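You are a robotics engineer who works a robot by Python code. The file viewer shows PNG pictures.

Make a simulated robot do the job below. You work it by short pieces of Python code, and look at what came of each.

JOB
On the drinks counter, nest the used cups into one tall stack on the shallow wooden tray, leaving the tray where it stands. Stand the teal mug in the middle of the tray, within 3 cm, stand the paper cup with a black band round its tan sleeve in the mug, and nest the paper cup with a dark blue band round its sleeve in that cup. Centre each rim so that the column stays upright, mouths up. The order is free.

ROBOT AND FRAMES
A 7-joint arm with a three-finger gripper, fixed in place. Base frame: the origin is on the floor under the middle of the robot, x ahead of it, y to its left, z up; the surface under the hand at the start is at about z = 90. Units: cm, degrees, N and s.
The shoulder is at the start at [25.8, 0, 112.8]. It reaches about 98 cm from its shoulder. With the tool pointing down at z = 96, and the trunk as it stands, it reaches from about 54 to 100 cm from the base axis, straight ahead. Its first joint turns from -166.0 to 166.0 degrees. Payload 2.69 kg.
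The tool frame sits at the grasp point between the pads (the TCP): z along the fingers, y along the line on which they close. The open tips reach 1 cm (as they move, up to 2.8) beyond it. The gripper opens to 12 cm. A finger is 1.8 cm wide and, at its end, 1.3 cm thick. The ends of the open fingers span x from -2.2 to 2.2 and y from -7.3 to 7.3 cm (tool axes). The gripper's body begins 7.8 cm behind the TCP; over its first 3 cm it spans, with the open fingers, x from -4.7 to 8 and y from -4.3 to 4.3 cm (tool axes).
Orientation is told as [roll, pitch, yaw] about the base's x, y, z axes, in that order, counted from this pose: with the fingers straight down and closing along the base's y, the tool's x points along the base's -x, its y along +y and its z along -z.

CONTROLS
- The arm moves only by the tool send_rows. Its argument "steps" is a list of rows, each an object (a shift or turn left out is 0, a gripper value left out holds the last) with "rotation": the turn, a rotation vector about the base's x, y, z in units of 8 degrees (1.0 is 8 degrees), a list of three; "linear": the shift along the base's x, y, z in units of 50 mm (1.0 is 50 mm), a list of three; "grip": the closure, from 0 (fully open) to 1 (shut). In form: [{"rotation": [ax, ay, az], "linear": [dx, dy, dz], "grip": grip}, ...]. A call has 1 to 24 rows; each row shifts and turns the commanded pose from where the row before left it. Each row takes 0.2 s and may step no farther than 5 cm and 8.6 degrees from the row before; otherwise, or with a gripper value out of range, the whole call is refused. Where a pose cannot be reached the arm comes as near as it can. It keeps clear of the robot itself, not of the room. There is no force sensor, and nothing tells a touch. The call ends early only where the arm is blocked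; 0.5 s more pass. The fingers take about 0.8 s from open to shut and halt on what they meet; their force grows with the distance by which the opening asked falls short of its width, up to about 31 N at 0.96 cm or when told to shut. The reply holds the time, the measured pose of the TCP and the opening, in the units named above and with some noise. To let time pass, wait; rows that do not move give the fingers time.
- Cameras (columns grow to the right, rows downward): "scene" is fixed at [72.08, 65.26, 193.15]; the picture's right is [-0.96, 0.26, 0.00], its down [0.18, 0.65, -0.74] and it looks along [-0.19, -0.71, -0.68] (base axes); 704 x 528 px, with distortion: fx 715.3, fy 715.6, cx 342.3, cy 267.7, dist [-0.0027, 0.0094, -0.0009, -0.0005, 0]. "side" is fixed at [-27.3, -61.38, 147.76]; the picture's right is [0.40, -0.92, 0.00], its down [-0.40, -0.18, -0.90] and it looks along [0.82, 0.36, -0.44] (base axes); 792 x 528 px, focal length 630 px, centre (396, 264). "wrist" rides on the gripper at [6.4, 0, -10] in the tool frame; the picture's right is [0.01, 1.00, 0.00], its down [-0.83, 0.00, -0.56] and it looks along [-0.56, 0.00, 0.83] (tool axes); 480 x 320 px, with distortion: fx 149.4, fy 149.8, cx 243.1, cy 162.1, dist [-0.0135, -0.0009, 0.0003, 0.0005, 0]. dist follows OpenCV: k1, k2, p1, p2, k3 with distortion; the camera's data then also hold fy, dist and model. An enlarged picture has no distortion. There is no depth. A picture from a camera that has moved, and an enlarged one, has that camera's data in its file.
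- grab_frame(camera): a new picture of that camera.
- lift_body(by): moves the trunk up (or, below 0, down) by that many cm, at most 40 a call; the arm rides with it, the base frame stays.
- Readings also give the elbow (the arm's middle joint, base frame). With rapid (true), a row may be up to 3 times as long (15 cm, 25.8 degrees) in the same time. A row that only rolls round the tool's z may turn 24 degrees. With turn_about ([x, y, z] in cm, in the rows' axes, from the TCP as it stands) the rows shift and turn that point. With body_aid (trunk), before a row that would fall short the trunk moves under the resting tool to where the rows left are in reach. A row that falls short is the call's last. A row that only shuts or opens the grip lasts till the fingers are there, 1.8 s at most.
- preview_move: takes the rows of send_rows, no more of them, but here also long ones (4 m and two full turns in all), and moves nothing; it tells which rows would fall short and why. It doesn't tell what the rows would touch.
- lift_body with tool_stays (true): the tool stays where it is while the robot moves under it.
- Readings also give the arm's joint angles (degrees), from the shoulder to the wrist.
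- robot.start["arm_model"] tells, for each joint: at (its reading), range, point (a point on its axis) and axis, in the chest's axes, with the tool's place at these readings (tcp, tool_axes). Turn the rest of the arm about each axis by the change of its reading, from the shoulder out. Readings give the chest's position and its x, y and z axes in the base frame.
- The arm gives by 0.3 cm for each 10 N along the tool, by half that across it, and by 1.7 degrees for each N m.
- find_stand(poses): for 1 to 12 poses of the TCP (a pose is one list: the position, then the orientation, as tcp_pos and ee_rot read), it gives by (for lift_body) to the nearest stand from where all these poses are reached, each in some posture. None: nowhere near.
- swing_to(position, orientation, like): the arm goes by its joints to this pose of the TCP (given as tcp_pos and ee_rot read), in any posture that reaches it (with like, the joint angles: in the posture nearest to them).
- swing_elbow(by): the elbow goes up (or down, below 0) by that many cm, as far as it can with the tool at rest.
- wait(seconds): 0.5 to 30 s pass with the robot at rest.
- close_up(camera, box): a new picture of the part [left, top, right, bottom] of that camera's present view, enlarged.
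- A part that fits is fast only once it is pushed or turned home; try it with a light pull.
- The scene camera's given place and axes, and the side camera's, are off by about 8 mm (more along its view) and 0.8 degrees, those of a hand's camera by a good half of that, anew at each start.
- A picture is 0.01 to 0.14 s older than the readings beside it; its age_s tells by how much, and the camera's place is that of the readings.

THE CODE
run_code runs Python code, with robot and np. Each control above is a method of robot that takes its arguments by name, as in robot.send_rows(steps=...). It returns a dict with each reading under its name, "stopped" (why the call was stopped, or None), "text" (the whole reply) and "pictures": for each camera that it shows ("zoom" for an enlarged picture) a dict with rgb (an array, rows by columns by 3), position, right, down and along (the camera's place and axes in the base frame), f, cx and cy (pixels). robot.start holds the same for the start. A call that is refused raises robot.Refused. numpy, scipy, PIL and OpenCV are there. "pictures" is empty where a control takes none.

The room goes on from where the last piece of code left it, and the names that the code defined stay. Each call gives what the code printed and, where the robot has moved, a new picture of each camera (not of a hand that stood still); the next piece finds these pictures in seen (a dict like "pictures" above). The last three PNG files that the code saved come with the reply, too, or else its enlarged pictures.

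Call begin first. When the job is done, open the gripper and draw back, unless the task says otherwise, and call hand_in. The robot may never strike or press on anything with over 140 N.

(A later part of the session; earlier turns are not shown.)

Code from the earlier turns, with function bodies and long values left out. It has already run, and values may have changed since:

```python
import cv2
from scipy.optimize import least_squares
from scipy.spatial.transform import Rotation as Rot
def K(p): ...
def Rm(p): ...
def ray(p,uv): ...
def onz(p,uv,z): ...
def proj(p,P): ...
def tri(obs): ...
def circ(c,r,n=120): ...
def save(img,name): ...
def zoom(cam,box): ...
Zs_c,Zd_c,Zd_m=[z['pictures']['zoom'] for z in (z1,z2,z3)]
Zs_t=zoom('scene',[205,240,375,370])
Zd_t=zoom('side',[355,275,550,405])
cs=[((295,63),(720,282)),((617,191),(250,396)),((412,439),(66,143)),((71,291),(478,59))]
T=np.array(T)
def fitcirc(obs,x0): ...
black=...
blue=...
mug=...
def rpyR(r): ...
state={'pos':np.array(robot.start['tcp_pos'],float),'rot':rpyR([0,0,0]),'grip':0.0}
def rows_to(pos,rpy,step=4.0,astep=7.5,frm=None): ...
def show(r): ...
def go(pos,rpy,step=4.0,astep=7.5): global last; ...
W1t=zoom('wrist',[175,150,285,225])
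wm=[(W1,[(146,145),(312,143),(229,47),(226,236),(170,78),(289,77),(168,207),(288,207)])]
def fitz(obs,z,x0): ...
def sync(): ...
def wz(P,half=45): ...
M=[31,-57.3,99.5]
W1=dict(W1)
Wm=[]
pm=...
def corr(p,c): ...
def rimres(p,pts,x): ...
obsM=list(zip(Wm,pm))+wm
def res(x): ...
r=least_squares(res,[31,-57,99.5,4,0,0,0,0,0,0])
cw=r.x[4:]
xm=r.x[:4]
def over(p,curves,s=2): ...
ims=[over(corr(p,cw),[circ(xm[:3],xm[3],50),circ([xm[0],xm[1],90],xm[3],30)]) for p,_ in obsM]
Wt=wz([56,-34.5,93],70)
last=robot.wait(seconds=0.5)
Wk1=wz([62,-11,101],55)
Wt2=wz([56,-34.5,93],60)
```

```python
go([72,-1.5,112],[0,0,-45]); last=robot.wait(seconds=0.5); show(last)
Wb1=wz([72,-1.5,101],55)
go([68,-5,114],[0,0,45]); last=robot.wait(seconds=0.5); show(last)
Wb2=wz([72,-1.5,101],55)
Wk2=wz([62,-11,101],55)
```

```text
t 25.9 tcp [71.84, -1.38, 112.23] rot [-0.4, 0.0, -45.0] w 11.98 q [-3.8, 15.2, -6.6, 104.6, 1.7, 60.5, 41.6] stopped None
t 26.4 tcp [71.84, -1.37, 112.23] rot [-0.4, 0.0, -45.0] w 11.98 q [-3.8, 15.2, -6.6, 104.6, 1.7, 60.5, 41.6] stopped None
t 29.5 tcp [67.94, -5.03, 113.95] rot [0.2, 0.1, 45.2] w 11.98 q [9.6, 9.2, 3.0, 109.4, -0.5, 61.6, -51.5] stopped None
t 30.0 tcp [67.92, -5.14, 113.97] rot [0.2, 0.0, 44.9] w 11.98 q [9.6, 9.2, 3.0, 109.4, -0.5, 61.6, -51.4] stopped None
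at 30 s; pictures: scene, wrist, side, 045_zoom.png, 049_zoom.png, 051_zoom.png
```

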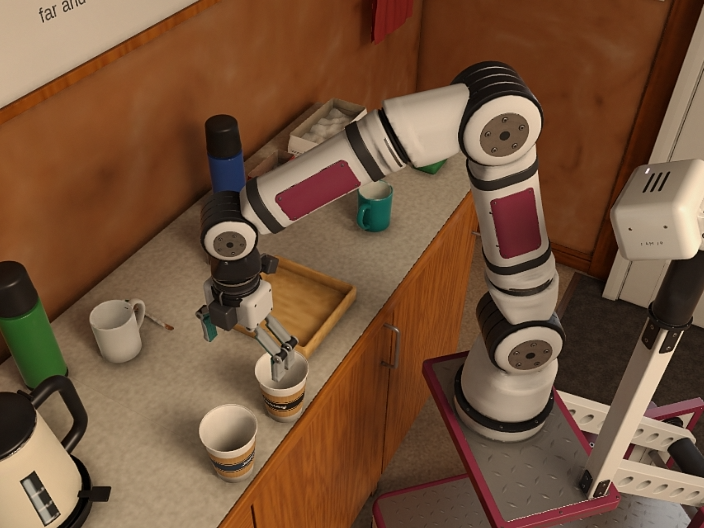

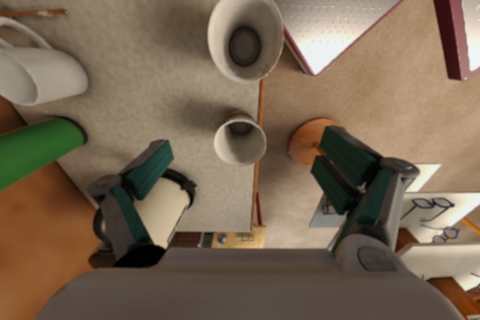

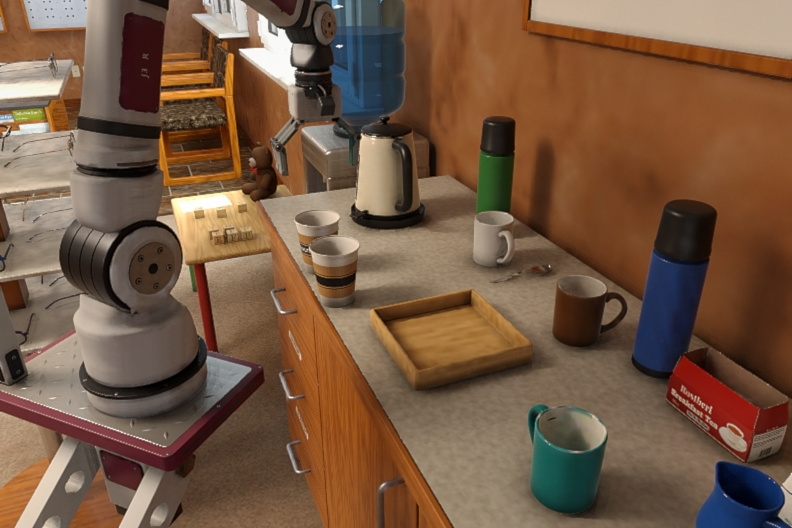

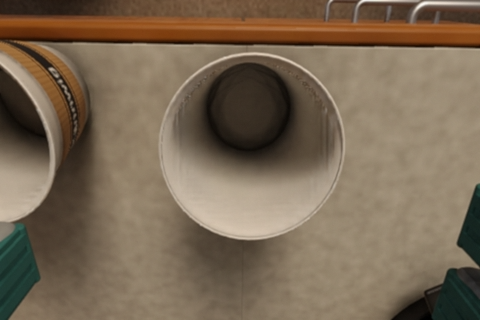

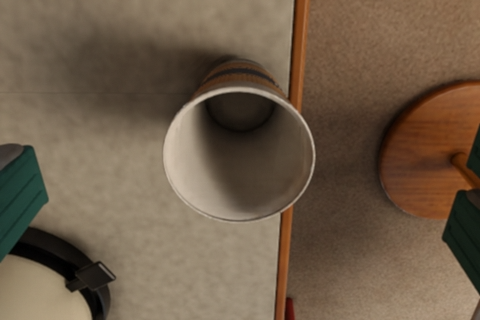

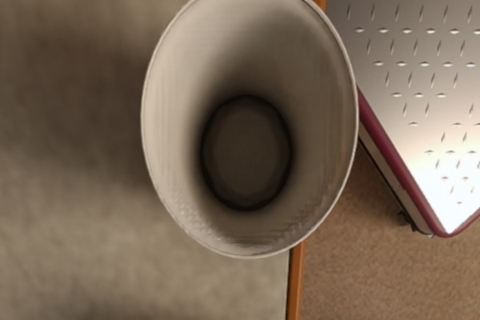

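```python
def ell(l,r,t,b,n=8):
    a=np.linspace(0,2*np.pi,n,endpoint=False);return list(zip((l+r)/2+(r-l)/2*np.cos(a),(t+b)/2+(b-t)/2*np.sin(a)))
def refine(p,pts,w=4,sign=None):
    # snap ellipse through pts to strongest edge
    E=cv2.fitEllipse(np.array(pts,np.float32));(cx,cy),(A,B),ang=E
    g=cv2.GaussianBlur(p['rgb'].astype(np.float32),(0,0),0.8).mean(2)
    from scipy.ndimage import map_coordinates as mc
    out=[];ca,sa=np.cos(np.radians(ang)),np.sin(np.radians(ang))
    for t in np.linspace(0,2*np.pi,24,endpoint=False):
        x,y=A/2*np.cos(t),B/2*np.sin(t);nx,ny=np.cos(t)/A,np.sin(t)/B;n=np.hypot(nx,ny);nx/=n;ny/=n
        P=np.array([cx+ca*x-sa*y,cy+sa*x+ca*y]);N=np.array([ca*nx-sa*ny,sa*nx+ca*ny])
        s=np.arange(-w,w+.01,.25);Q=P+s[:,None]*N
        if Q.min()<1 or Q[:,0].max()>g.shape[1]-2 or Q[:,1].max()>g.shape[0]-2: continue
        d=-np.gradient(mc(g,[Q[:,1],Q[:,0]],order=1))
        out.append(tuple(Q[np.argmax(d)]))
    return out
obsK=[('w',Wk1,refine(Wk1,ell(153,341,47,240),3)),('w',Wk2,refine(Wk2,ell(141,359,-22,259),3)),('s',)+black[0],('d',)+black[1]]
obsB=[('w',Wb1,refine(Wb1,ell(158,346,52,240),3)),('w',Wb2,refine(Wb2,ell(163,316,86,222),3)),('s',)+blue[0],('d',)+blue[1]]
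obsMM=[('w',p,pts) for p,pts in obsM]+[('s',)+mug[0],('d',)+mug[1]]
tobs=[[('s',Zs_t,a),('d',Zd_t,b)] for a,b in cs]
for i,uv in enumerate([(94,81),(380,105),(342,277),(111,264)]): tobs[i].append(('w',W1t,uv))
for i,uv in enumerate([(118,41),(363,43),(332,241),(157,239)]): tobs[i].append(('w',Wt,uv))
for i,uv in ((1,(70,43)),(2,(344,35)),(3,(376,238))): tobs[i].append(('w',Wt2,uv))
def unpack(x): return {'w':x[0:6],'s':x[6:12],'d':x[12:18]},x[18:30].reshape(3,4),x[30:42].reshape(4,3)
def res(x):
    C,O,TT=unpack(x);out=[]
    for o,ob in zip(O,(obsMM,obsK,obsB)):
        for k,p,pts in ob: out+=list(np.array(rimres(corr(p,C[k]),pts,o))/0.08*np.sqrt(8/len(pts)))
    for X,ob in zip(TT,tobs):
        for k,p,uv in ob:
            o,v=ray(corr(p,C[k]),uv);out+=list(np.cross(X-o,v)/0.15)
    out+=list((TT[:,2]-TT[:,2].mean())/0.05)+[(O[1,2]-O[2,2])/0.1]
    out+=list(C['w']/0.3)+list(C['s']/[.5,.5,.9,.5,.5,.5])+list(C['d']/[.5,.5,.9,.5,.5,.5])
    return np.array(out)
x0=np.r_[np.zeros(18),31.2,-57.4,99.7,3.95,61.8,-11,101.2,4.5,72,-1.5,101.2,4.5,T.ravel()]
r=least_squares(res,x0,loss='soft_l1');CC,O,TT=unpack(r.x)
np.set_printoptions(precision=2,suppress=True)
print(CC);print(O);print(TT,TT.mean(0));print(np.sqrt(np.mean(r.fun**2)),np.abs(r.fun).max())
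for uv in [(250,469),(716,354)]: print(onz(corr(Zd_t,CC['d']),uv,90))
for k,p,pts in obsK: print(k,fitz([(corr(p,CC[k]),pts)],O[1,2],O[1,[0,1,3]]))
for k,p,pts in obsB: print(k,fitz([(corr(p,CC[k]),pts)],O[2,2],O[2,[0,1,3]]))
k=O[1]
save(over(corr(Zd_c,CC['d']),[circ(k[:3],k[3],50),circ([k[0],k[1],90],3.0,40),circ(O[2,:3],O[2,3],50)]),'o1.png')
k=O[0]
save(over(corr(Zd_m,CC['d']),[circ(k[:3],k[3],50),circ([k[0],k[1],90],k[3],40)]),'o2.png')
```

```text
{'w': array([-0.14,  0.18,  0.28,  0.47, -0.08,  0.4 ]), 's': array([-0.04, -0.05, -2.26, -0.26,  0.1 ,  0.36]), 'd': array([-0.09, -0.03, -0.29,  0.15, -0.23, -0.39])}
[[ 31.27 -57.5   99.52   3.96]
 [ 62.03 -10.91 100.97   4.54]
 [ 72.4   -1.43 100.95   4.54]]
[[ 56.15 -48.35  93.19]
 [ 42.26 -34.5   93.2 ]
 [ 56.02 -20.68  93.18]
 [ 70.09 -34.49  93.17]] [ 56.13 -34.51  93.18]
0.8009110585107995 7.511586353300217
[ 42.39 -34.46  90.  ]
[ 56.04 -48.46  90.  ]
w (array([ 62.08, -10.95,   4.53]), np.float64(0.02))
w (array([ 61.99, -10.9 ,   4.53]), np.float64(0.02))
s (array([ 62.02, -10.92,   4.56]), np.float64(0.18))
d (array([ 61.99, -10.89,   4.59]), np.float64(0.16))
w (array([72.36, -1.42,  4.54]), np.float64(0.04))
w (array([72.41, -1.45,  4.51]), np.float64(0.24))
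s (array([72.4 , -1.45,  4.51]), np.float64(0.19))
d (array([72.37, -1.5 ,  4.67]), np.float64(0.19))
at 30 s; pictures: o1.png, o2.png
```

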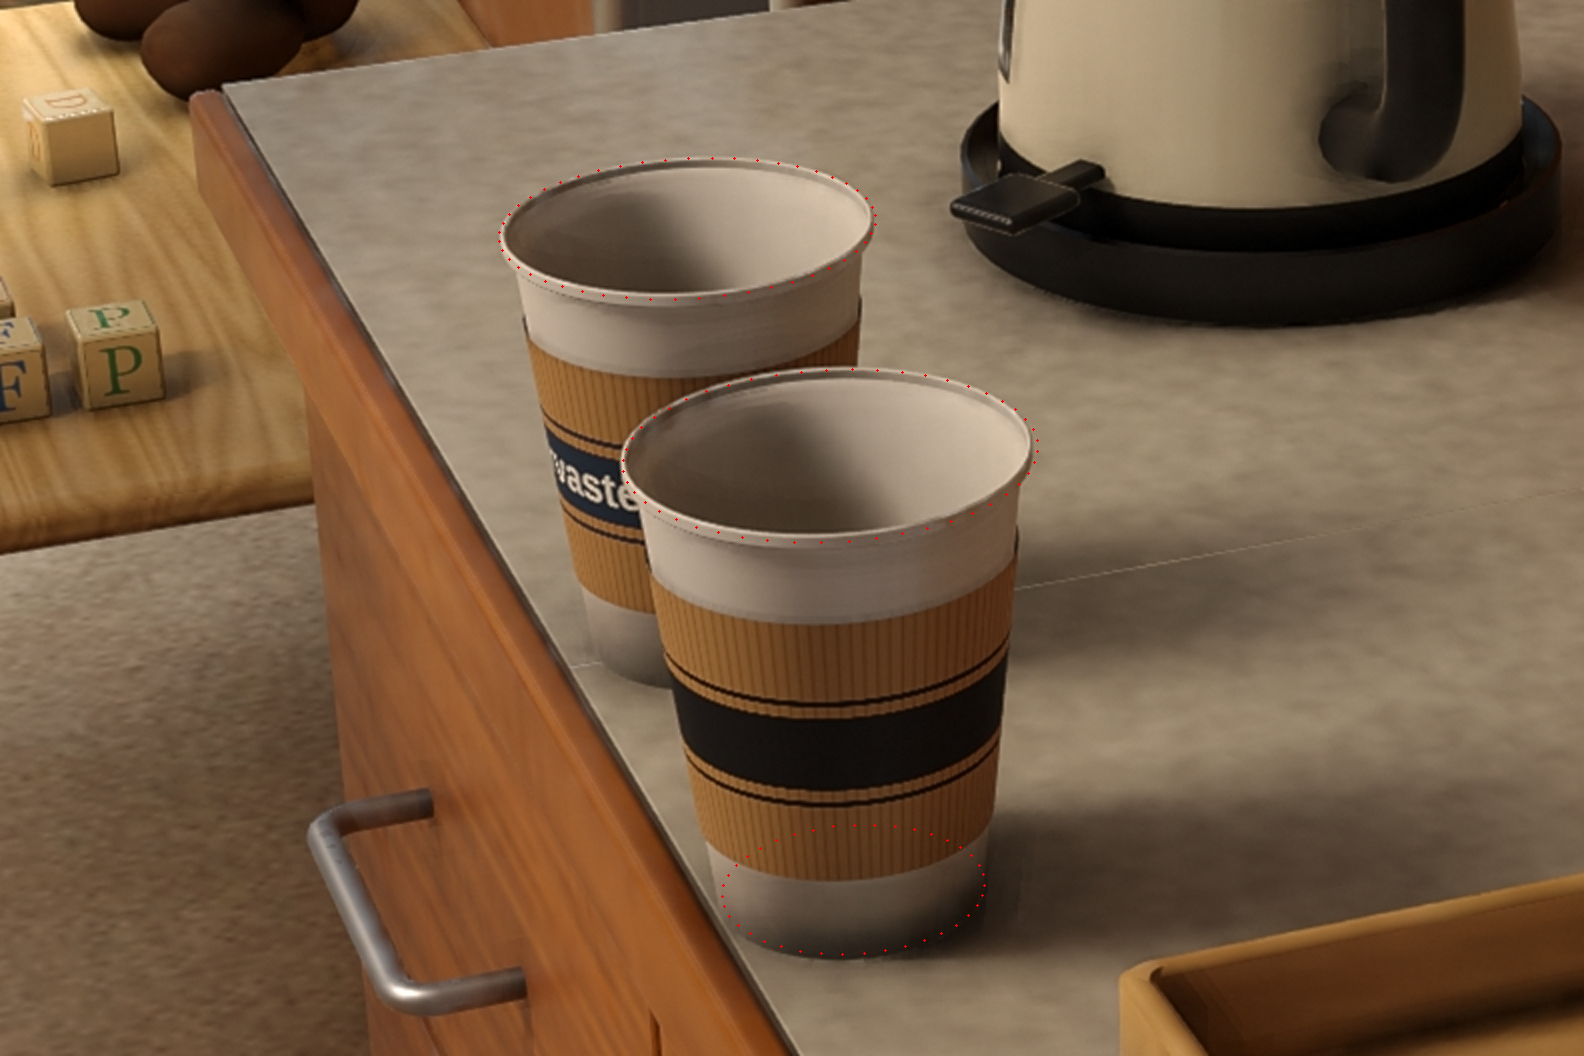

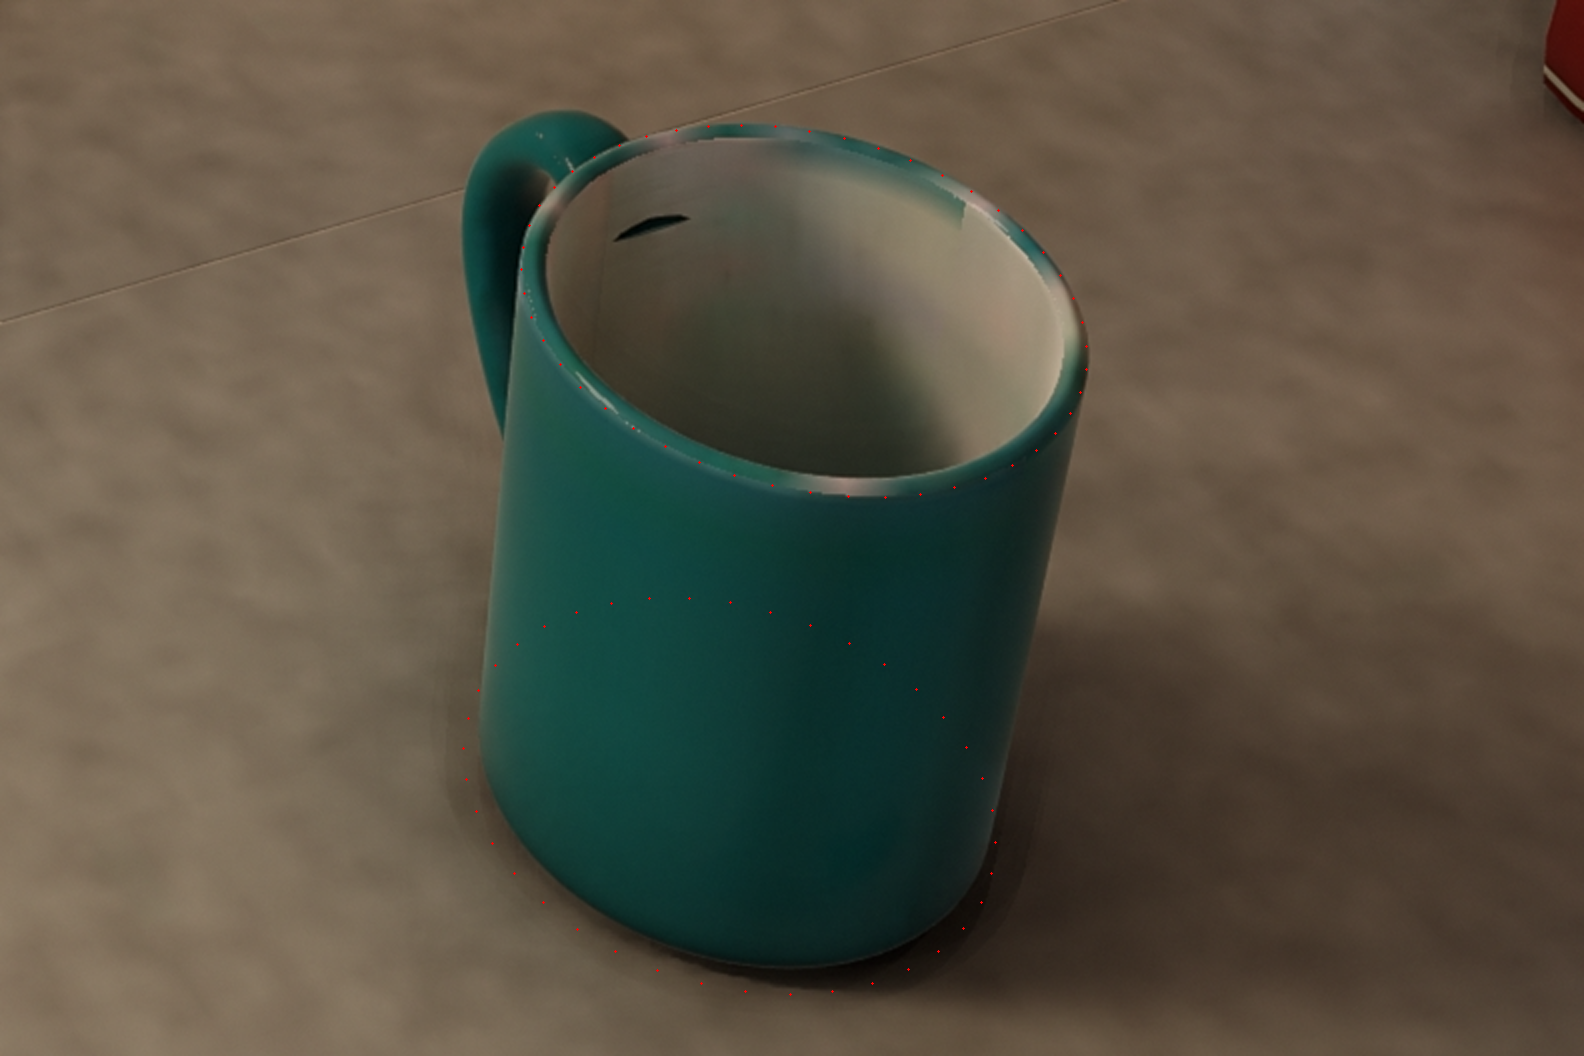

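```python
print('floor',tri([(corr(Zd_t,CC['d']),(477,122)),(corr(Zs_t,CC['s']),(118,303))]))
def grip(g,n=3):
    global last
    last=robot.send_rows(steps=[{'grip':float(g)}]*n);state['grip']=g;show(last);return last
def fine(pos,rpy,tol=0.08,it=3):
    global last
    for i in range(it):
        last=robot.wait(seconds=0.5)
        e=np.array(pos)-np.array(last['tcp_pos']); rv=(rpyR(rpy)*rpyR(last['ee_rot']).inv()).as_rotvec(degrees=True)
        if np.abs(e).max()<tol and np.abs(rv).max()<0.35: break
        assert np.linalg.norm(e)<1.5
        last=robot.send_rows(steps=[{'linear':list(map(float,e/5)),'rotation':list(map(float,rv/8))}])
    state['pos']=np.array(pos,float);state['rot']=rpyR(rpy)
    show(last)
go([50,-35,114],[0,0,45]); go([31.27,-57.5,112],[0,0,44])
for g in (0.1,0.2,0.25,0.3,0.35): grip(g)
G35=zoom('side',[480,250,700,420])
grip(0)
go([31.27,-57.5,104],[0,0,44],step=2.5); fine([31.27,-57.5,104],[0,0,44])
```

```text
floor (array([ 67.79, -35.19,  91.09]), [0.02, 0.02])
t 32.8 tcp [49.97, -35.12, 113.54] rot [0.2, 0.0, 44.9] w 11.98 q [39.5, 10.2, -17.8, 109.4, 3.4, 61.1, -103.6] stopped None
t 34.9 tcp [31.11, -57.26, 112.05] rot [0.1, -0.4, 44.1] w 11.98 q [69.2, 33.0, -24.5, 79.2, 14.2, 71.0, -138.9] stopped None
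t 35.8 tcp [31.08, -57.23, 112.04] rot [0.0, -0.1, 44.0] w 10.8 q [69.0, 32.8, -24.6, 79.6, 14.0, 70.6, -138.8] stopped None
t 36.8 tcp [31.21, -57.36, 112.11] rot [0.1, -0.1, 44.0] w 9.6 q [68.9, 32.9, -24.6, 79.5, 14.0, 70.6, -138.7] stopped None
t 37.8 tcp [31.2, -57.34, 112.13] rot [0.1, -0.1, 44.0] w 9.02 q [68.9, 32.9, -24.6, 79.5, 13.9, 70.7, -138.7] stopped None
t 38.8 tcp [31.17, -57.41, 112.13] rot [0.1, -0.2, 44.1] w 8.41 q [69.0, 33.0, -24.6, 79.2, 13.9, 70.9, -138.7] stopped None
t 39.8 tcp [31.16, -57.39, 112.15] rot [0.2, -0.2, 44.1] w 7.82 q [69.0, 33.0, -24.6, 79.2, 13.9, 70.9, -138.7] stopped None
t 41.0 tcp [31.13, -57.33, 112.21] rot [0.3, -0.2, 44.0] w 11.93 q [69.0, 33.0, -24.6, 79.2, 13.9, 71.0, -138.7] stopped None
t 42.3 tcp [31.01, -57.59, 104.16] rot [0.3, -0.2, 44.0] w 11.93 q [70.1, 37.3, -22.6, 85.5, 15.5, 60.6, -140.2] stopped None
t 45.4 tcp [31.35, -57.52, 104.02] rot [-0.3, 0.0, 44.0] w 11.93 q [70.0, 37.2, -22.4, 86.0, 15.8, 59.7, -140.2] stopped None
at 45 s; pictures: scene, wrist, side, 060_zoom.png
```

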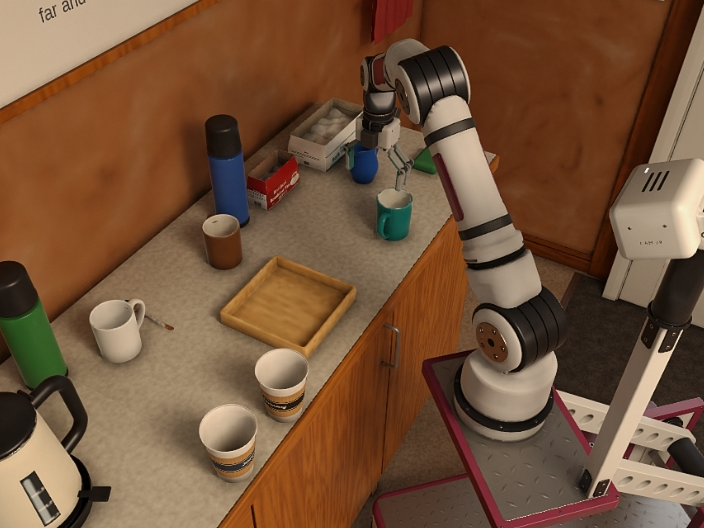

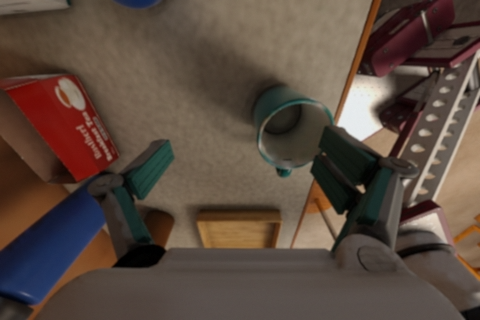

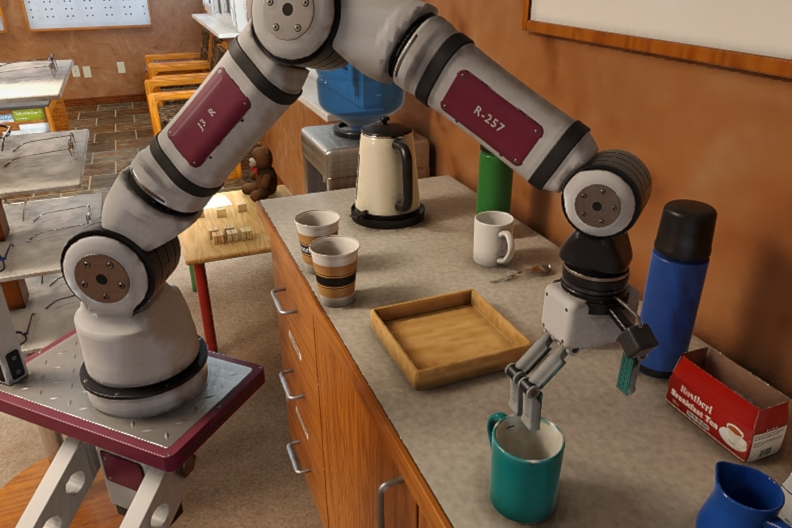

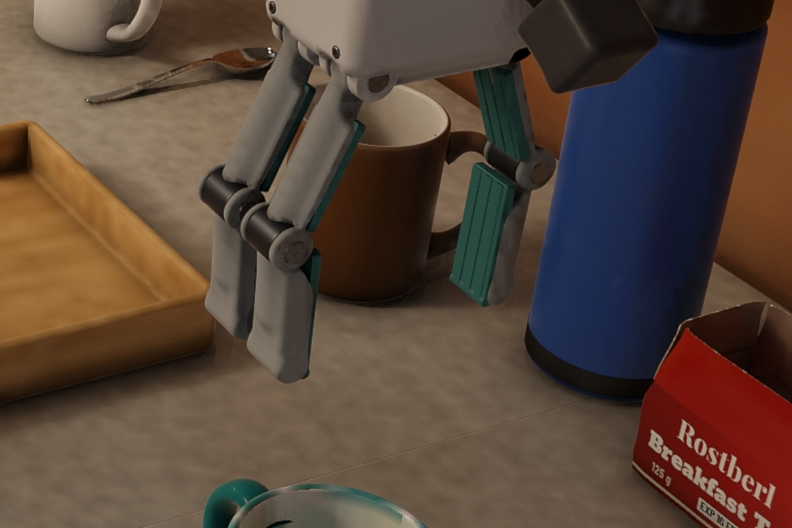

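```python
A1=zoom('side',[450,390,610,525])
go([31.27,-57.5,110],[0,0,44],step=2.5)
last=robot.wait(seconds=2.0);show(last)
Zd_m2=zoom('side',[450,390,610,525])
print('diff',np.abs(A1['rgb'][200:].astype(int)-Zd_m2['rgb'][200:]).mean())
Zs_m2=zoom('scene',[350,175,440,255])
Wm2=wz([28,-54,99.5],55)
```

```text
t 46.4 tcp [31.47, -57.49, 110.01] rot [-0.3, 0.0, 44.0] w 11.93 q [68.2, 34.0, -25.2, 81.5, 15.2, 67.5, -139.4] stopped None
t 48.4 tcp [31.44, -57.51, 109.97] rot [-0.3, 0.0, 44.0] w 11.93 q [68.3, 34.1, -25.1, 81.5, 15.2, 67.5, -139.4] stopped None
diff 0.9068941446990227
at 48 s; pictures: scene, wrist, side, 073_zoom.png, 074_zoom.png, 076_zoom.png
```

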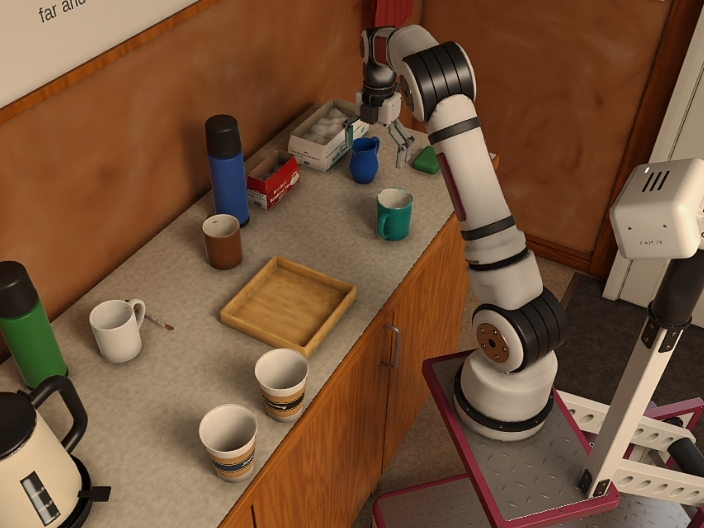

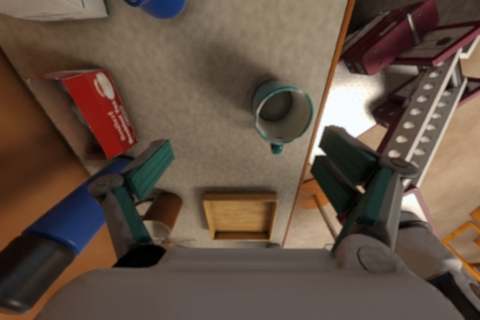

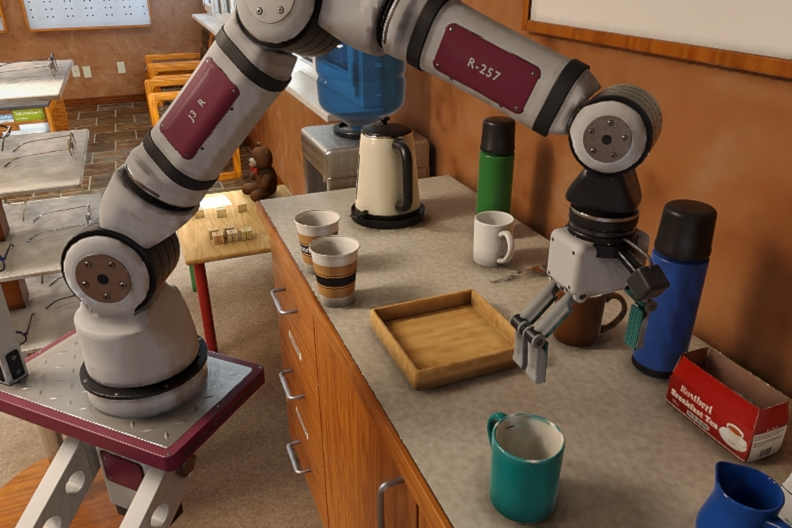

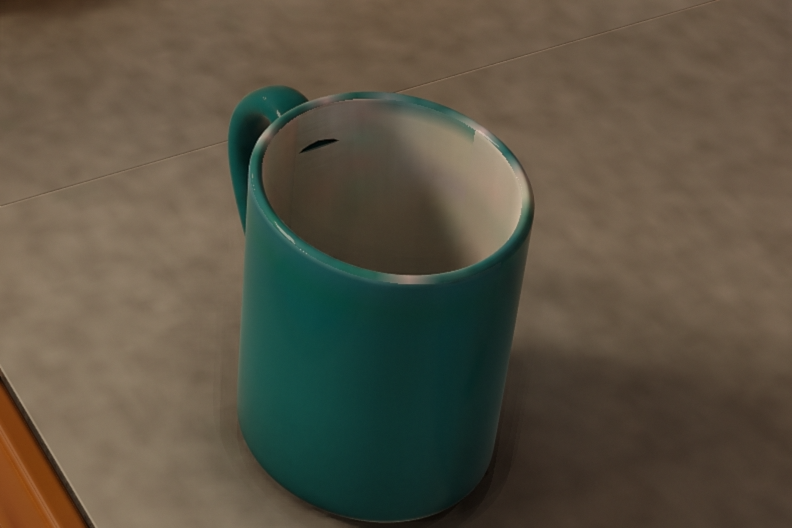

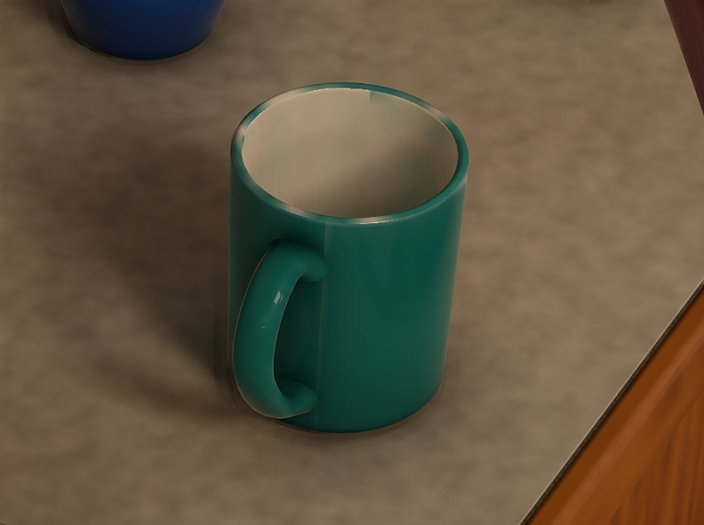

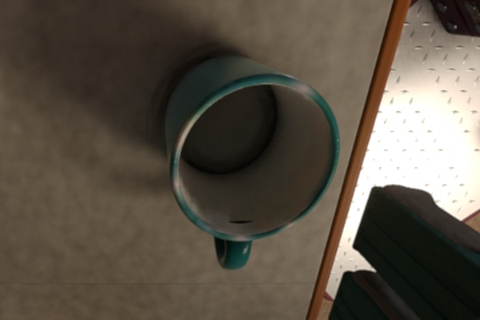

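```python
a=fitz([(corr(Zd_m2,CC['d']),[(248,170),(535,210),(360,92),(415,285),(290,108),(480,125),(300,246),(500,262)])],99.52,[28,-54,4])
b=fitz([(corr(Zs_m2,CC['s']),[(231,152),(469,157),(345,82),(355,224),(265,103),(434,104),(268,203),(438,202)])],99.52,[28,-54,4])
c=fitz([(corr(Wm2,CC['w']),[(170,172),(340,143),(268,74),(238,240),(200,103),(318,91),(188,218),(310,208)])],99.52,[28,-54,4])
print(a,b,c)
m=(a[0]+b[0]+c[0])[:2]/3;print(m)
go([m[0],m[1],110],[0,0,44],step=2.5)
go([m[0],m[1],104],[0,0,44],step=2.5); fine([m[0],m[1],104],[0,0,44])
w=wz([m[0],m[1],99.5],70)
save(over(corr(w,CC['w']),[circ([m[0],m[1],99.52],3.96,50)]),'o.png')
```

```text
(array([ 28.06, -53.39,   3.96]), np.float64(0.08)) (array([ 28.03, -53.37,   3.99]), np.float64(0.09)) (array([ 28.08, -53.36,   3.93]), np.float64(0.09))
[ 28.06 -53.37]
t 49.5 tcp [28.15, -53.41, 110.1] rot [-0.5, 0.0, 44.0] w 11.93 q [69.0, 27.8, -26.0, 91.8, 13.6, 63.1, -142.5] stopped None
t 50.5 tcp [28.23, -53.49, 104.04] rot [-0.4, -0.1, 44.0] w 11.93 q [70.2, 31.8, -24.1, 95.9, 15.5, 55.3, -144.0] stopped None
t 51.9 tcp [28.11, -53.35, 103.96] rot [0.2, 0.2, 44.0] w 11.93 q [69.9, 31.9, -24.4, 96.0, 15.1, 55.3, -143.6] stopped None
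at 52 s; pictures: scene, wrist, side, o.png
```

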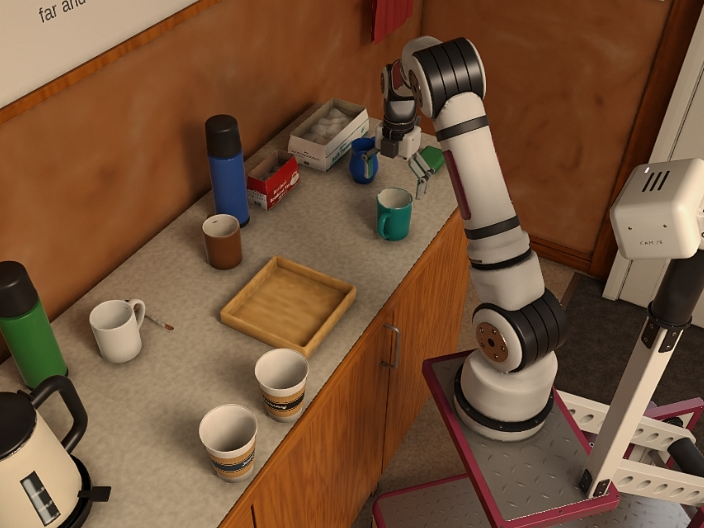

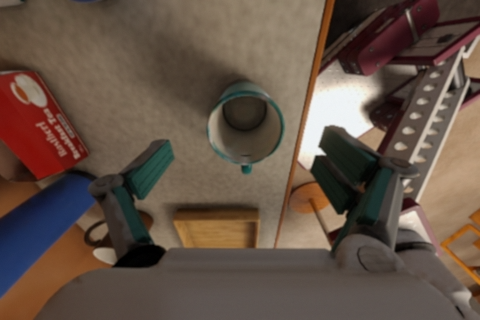

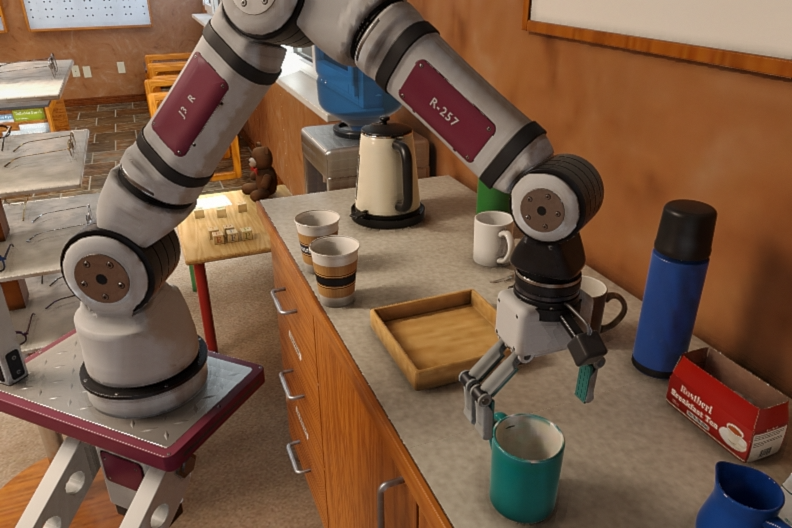

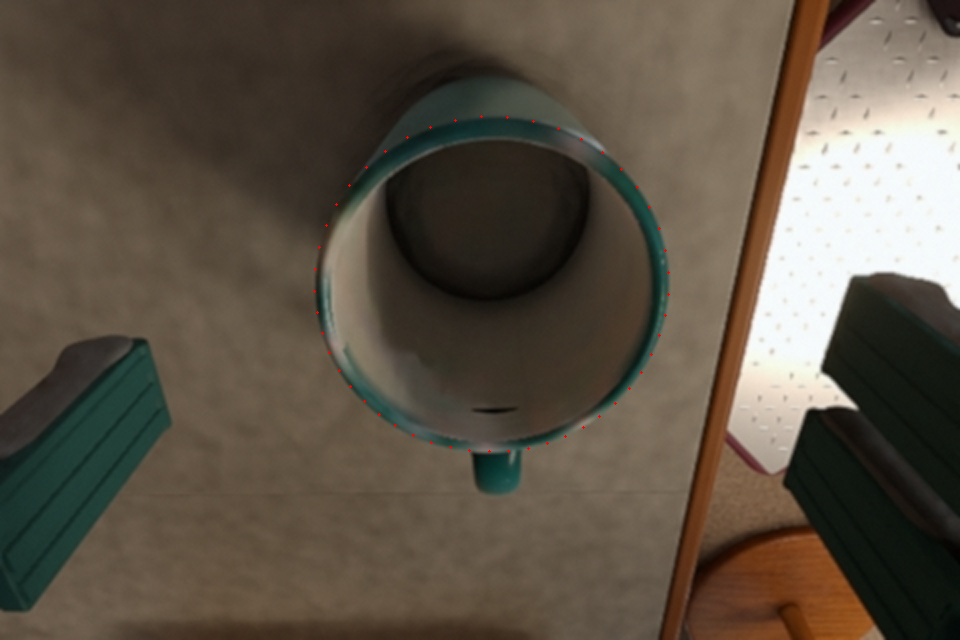

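```python
go([m[0],m[1],97.3],[0,0,44],step=1.5); fine([m[0],m[1],97.3],[0,0,44],tol=0.12)
```

```text
t 53.3 tcp [27.96, -53.43, 97.35] rot [0.2, 0.2, 44.0] w 11.93 q [71.9, 37.1, -21.7, 99.2, 17.4, 47.0, -145.5] stopped None
t 53.8 tcp [27.98, -53.42, 97.34] rot [0.2, 0.2, 44.0] w 11.93 q [71.8, 37.1, -21.7, 99.2, 17.4, 46.9, -145.5] stopped None
at 54 s; pictures: scene, wrist, side
```

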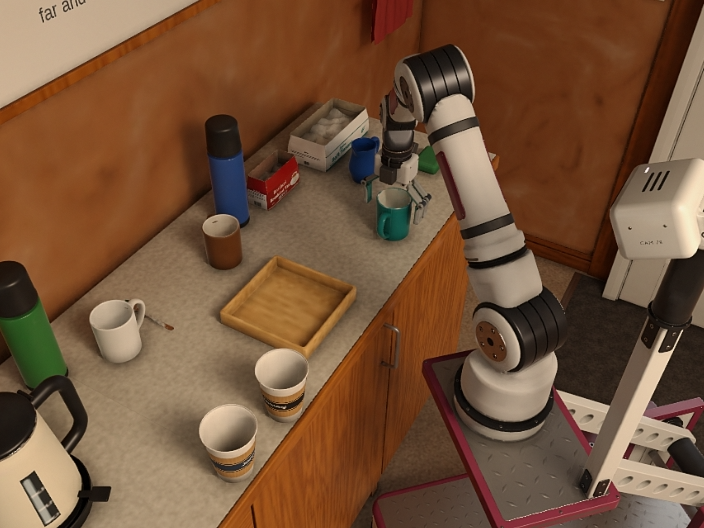

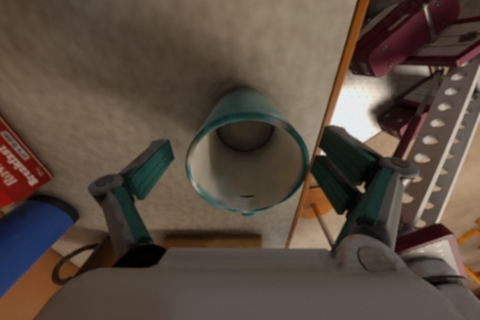

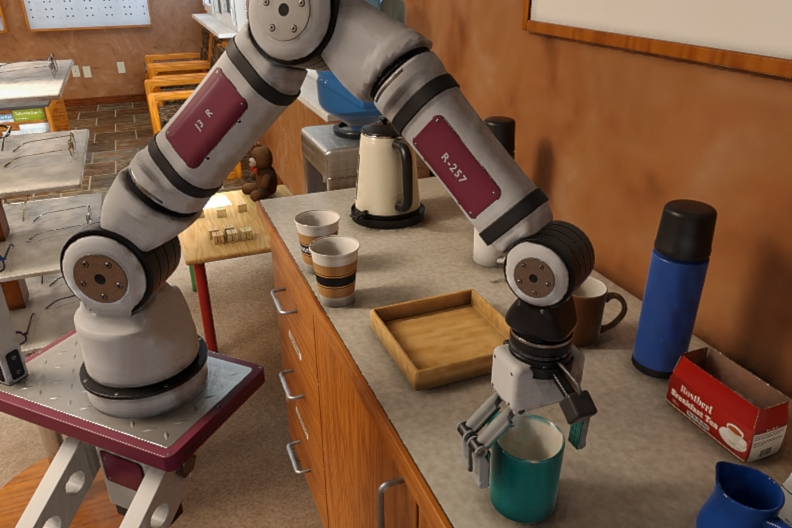

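```python
def ramp(g1,n=6,hold=3):
    global last
    gs=np.linspace(state['grip'],g1,n+1)[1:]
    last=robot.send_rows(steps=[{'grip':float(g)} for g in gs]+[{'grip':float(g1)}]*hold);state['grip']=g1;show(last)
ramp(0.27,4,1);ramp(0.44,5)
zg=last['tcp_pos'][2]
Wg0=robot.grab_frame(camera='wrist')['pictures']['wrist']
go([m[0],m[1],100.3],[0,0,44],step=1.0)
last=robot.wait(seconds=0.5);show(last)
Zl=zoom('side',[440,360,620,525])
```

```text
t 55.8 tcp [27.96, -53.48, 97.39] rot [0.4, 0.0, 44.0] w 8.74 q [71.8, 37.2, -21.8, 98.9, 17.2, 47.4, -145.3] stopped None
t 57.6 tcp [27.96, -53.42, 97.4] rot [0.5, 0.1, 44.0] w 7.7 q [71.7, 37.2, -21.8, 98.9, 17.1, 47.4, -145.2] stopped None
t 58.6 tcp [28.16, -53.18, 100.33] rot [0.7, 0.2, 44.0] w 7.7 q [70.2, 34.8, -24.0, 97.8, 16.6, 51.3, -144.9] stopped None
t 59.1 tcp [28.16, -53.18, 100.3] rot [0.7, 0.2, 44.0] w 7.7 q [70.2, 34.8, -24.0, 97.9, 16.6, 51.2, -144.9] stopped None
at 59 s; pictures: scene, wrist, side, 094_zoom.png
```

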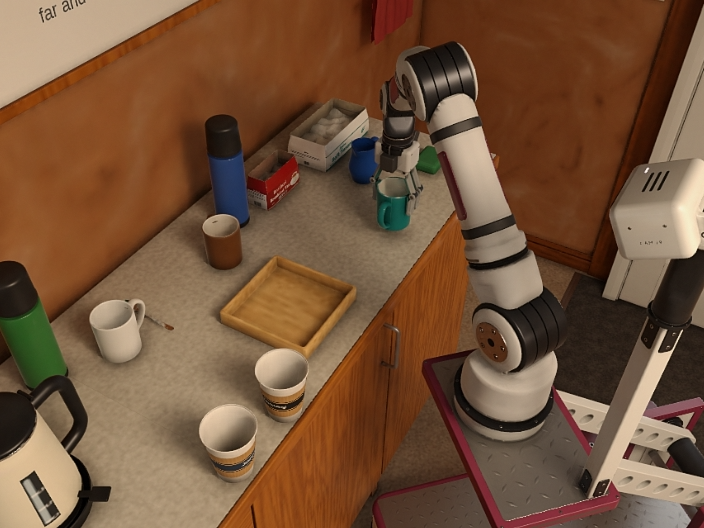

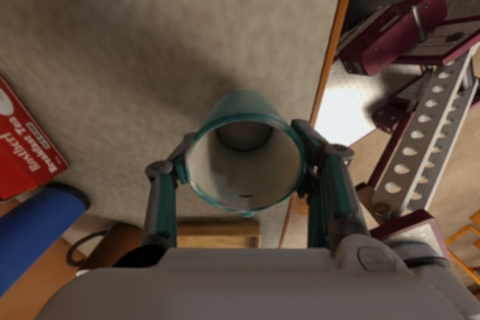

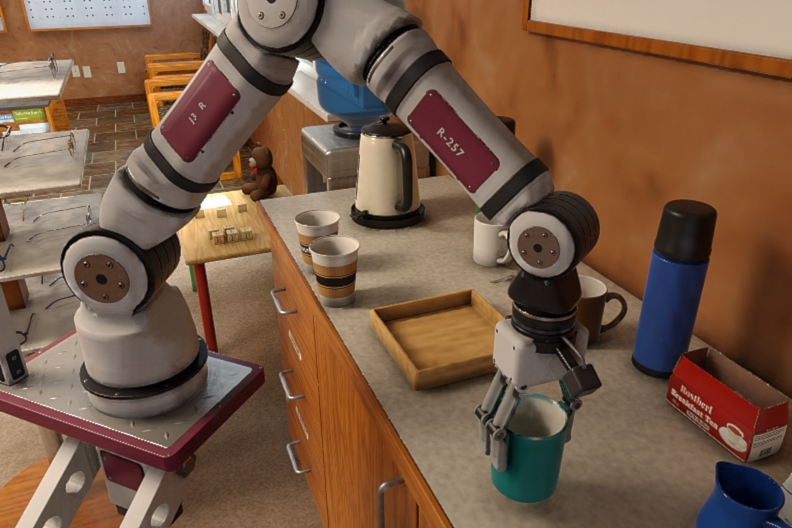

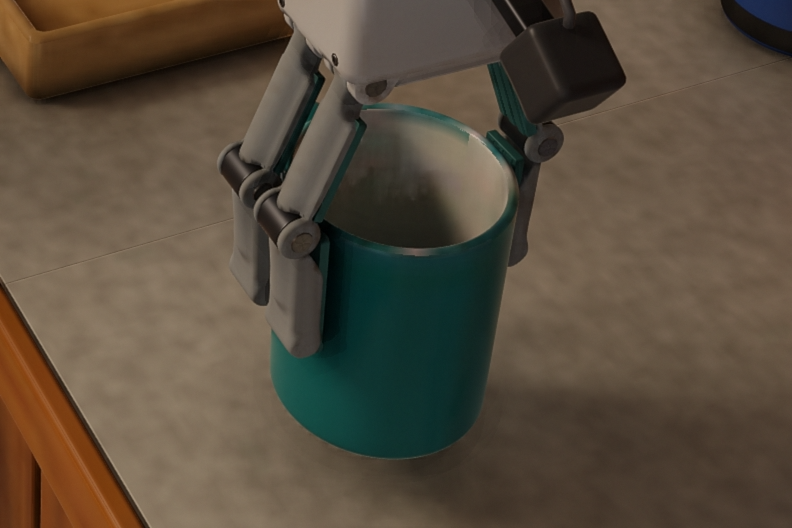

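```python
go([m[0],m[1],106],[0,0,44],step=2)
TC=TT.mean(0)[:2]
go([TC[0],TC[1],106],[0,0,44],step=2.5)
go([TC[0],TC[1],100.5],[0,0,44],step=1.5); fine([TC[0],TC[1],100.5],[0,0,44])
Za=zoom('side',[355,240,550,405]);Zb=zoom('scene',[205,225,375,370])
```

```text
t 60.2 tcp [27.97, -53.35, 105.94] rot [0.7, 0.2, 44.0] w 7.7 q [69.6, 30.6, -25.0, 94.5, 14.0, 58.4, -143.0] stopped None
t 64.1 tcp [56.25, -34.45, 105.96] rot [0.7, 0.3, 44.0] w 7.7 q [32.2, 20.1, -20.1, 109.6, 8.4, 52.2, -100.3] stopped None
t 65.3 tcp [56.09, -34.31, 100.4] rot [0.8, 0.3, 44.0] w 7.7 q [33.8, 25.1, -18.3, 113.1, 10.8, 44.0, -102.3] stopped None
t 68.7 tcp [56.2, -34.61, 100.51] rot [0.5, 0.2, 44.1] w 7.7 q [34.0, 25.1, -18.2, 112.9, 10.9, 44.1, -102.5] stopped None
at 69 s; pictures: scene, wrist, side, 105_zoom.png, 106_zoom.png
```

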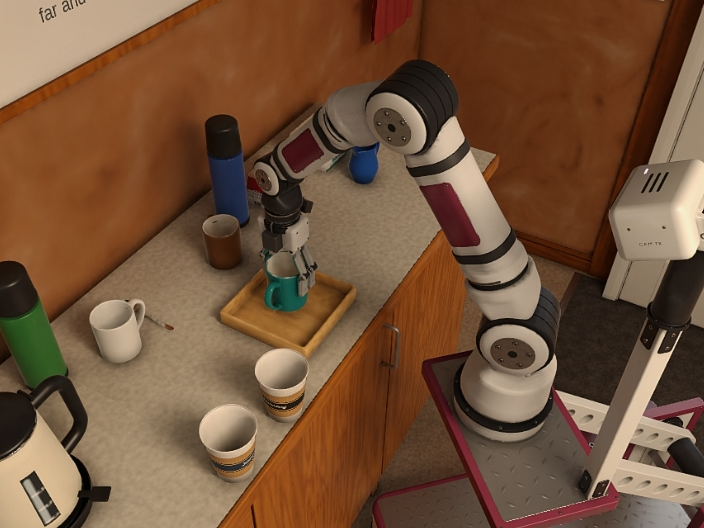

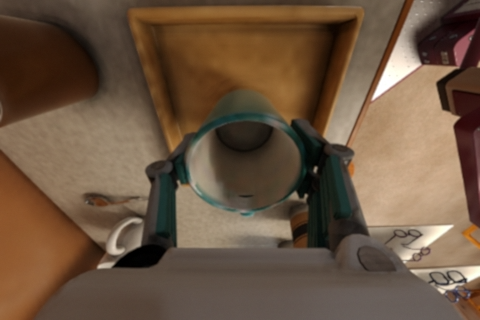

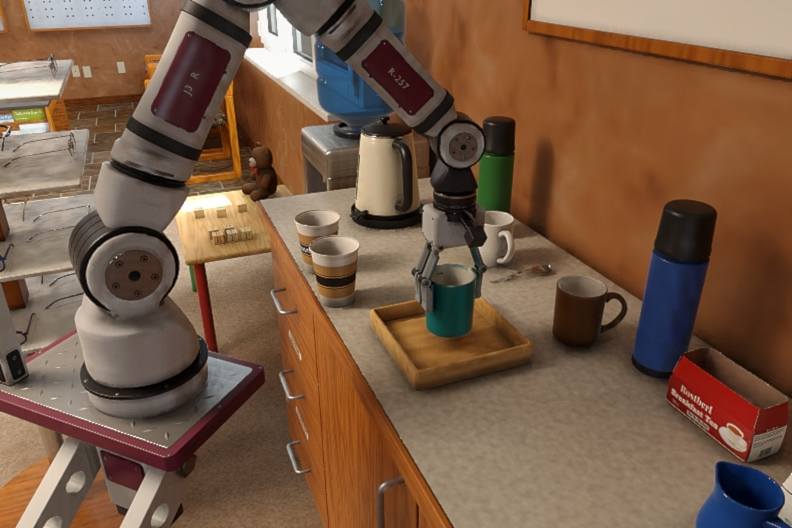

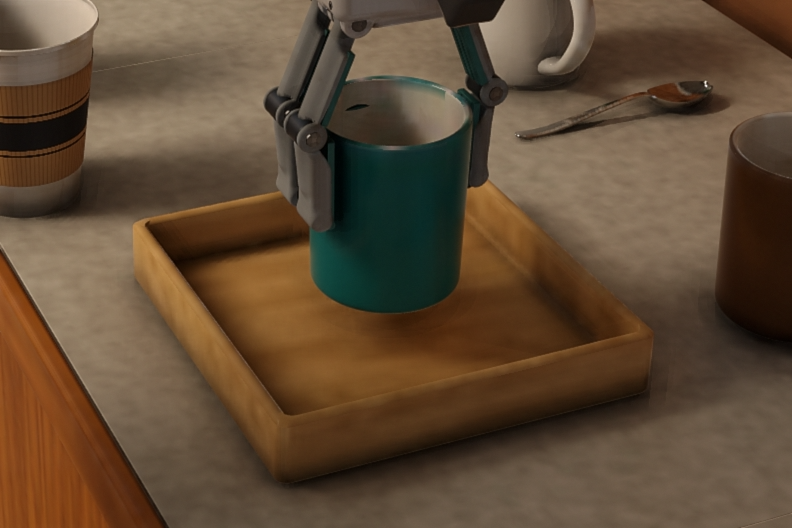

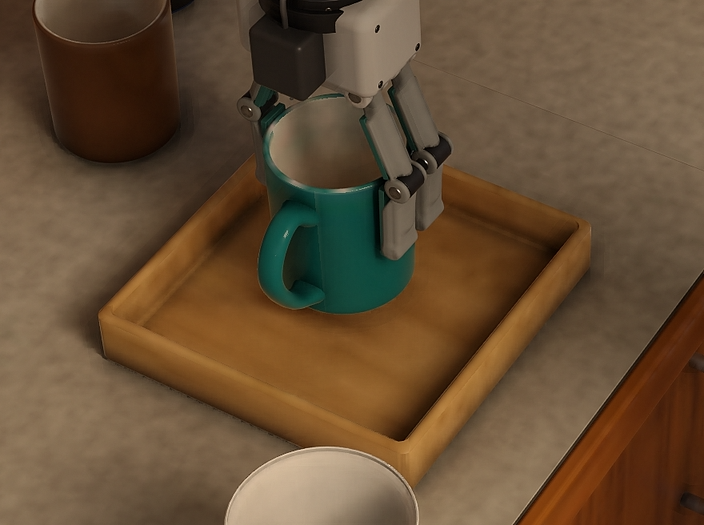

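```python
def dz(d,n=1):
    global last
    last=robot.send_rows(steps=[{'linear':[0,0,d/5/n]}]*n+[{}]);state['pos']=state['pos']+[0,0,d];return last['tcp_pos'][2]
z=dz(-1.5,3);print(state['pos'],last['tcp_pos'],last['ee_rot'])
for i in range(7):
    z1_=dz(-0.25);print(state['pos'],last['tcp_pos'],last['ee_rot'],last['grip_width'])
    if z1_-state['pos'][2]>0.25 : break
Za=zoom('side',[390,260,510,370])
```

```text
[ 56.13 -34.51  99.  ] [56.23, -34.58, 99.03] [0.2, 0.1, 44.0]
[ 56.13 -34.51  98.75] [56.14, -34.67, 98.75] [0.2, 0.2, 44.0] 7.7
[ 56.13 -34.51  98.5 ] [56.14, -34.65, 98.51] [0.2, 0.2, 44.0] 7.7
[ 56.13 -34.51  98.25] [56.24, -34.56, 98.28] [0.2, 0.2, 44.0] 7.7
[ 56.13 -34.51  98.  ] [56.1, -34.56, 97.98] [0.4, -0.1, 44.0] 7.7
[ 56.13 -34.51  97.75] [56.1, -34.57, 97.96] [0.2, 0.0, 44.1] 7.7
[ 56.13 -34.51  97.5 ] [56.11, -34.58, 97.96] [0.3, 0.0, 44.1] 7.7
at 73 s; pictures: scene, wrist, side, 115_zoom.png
```

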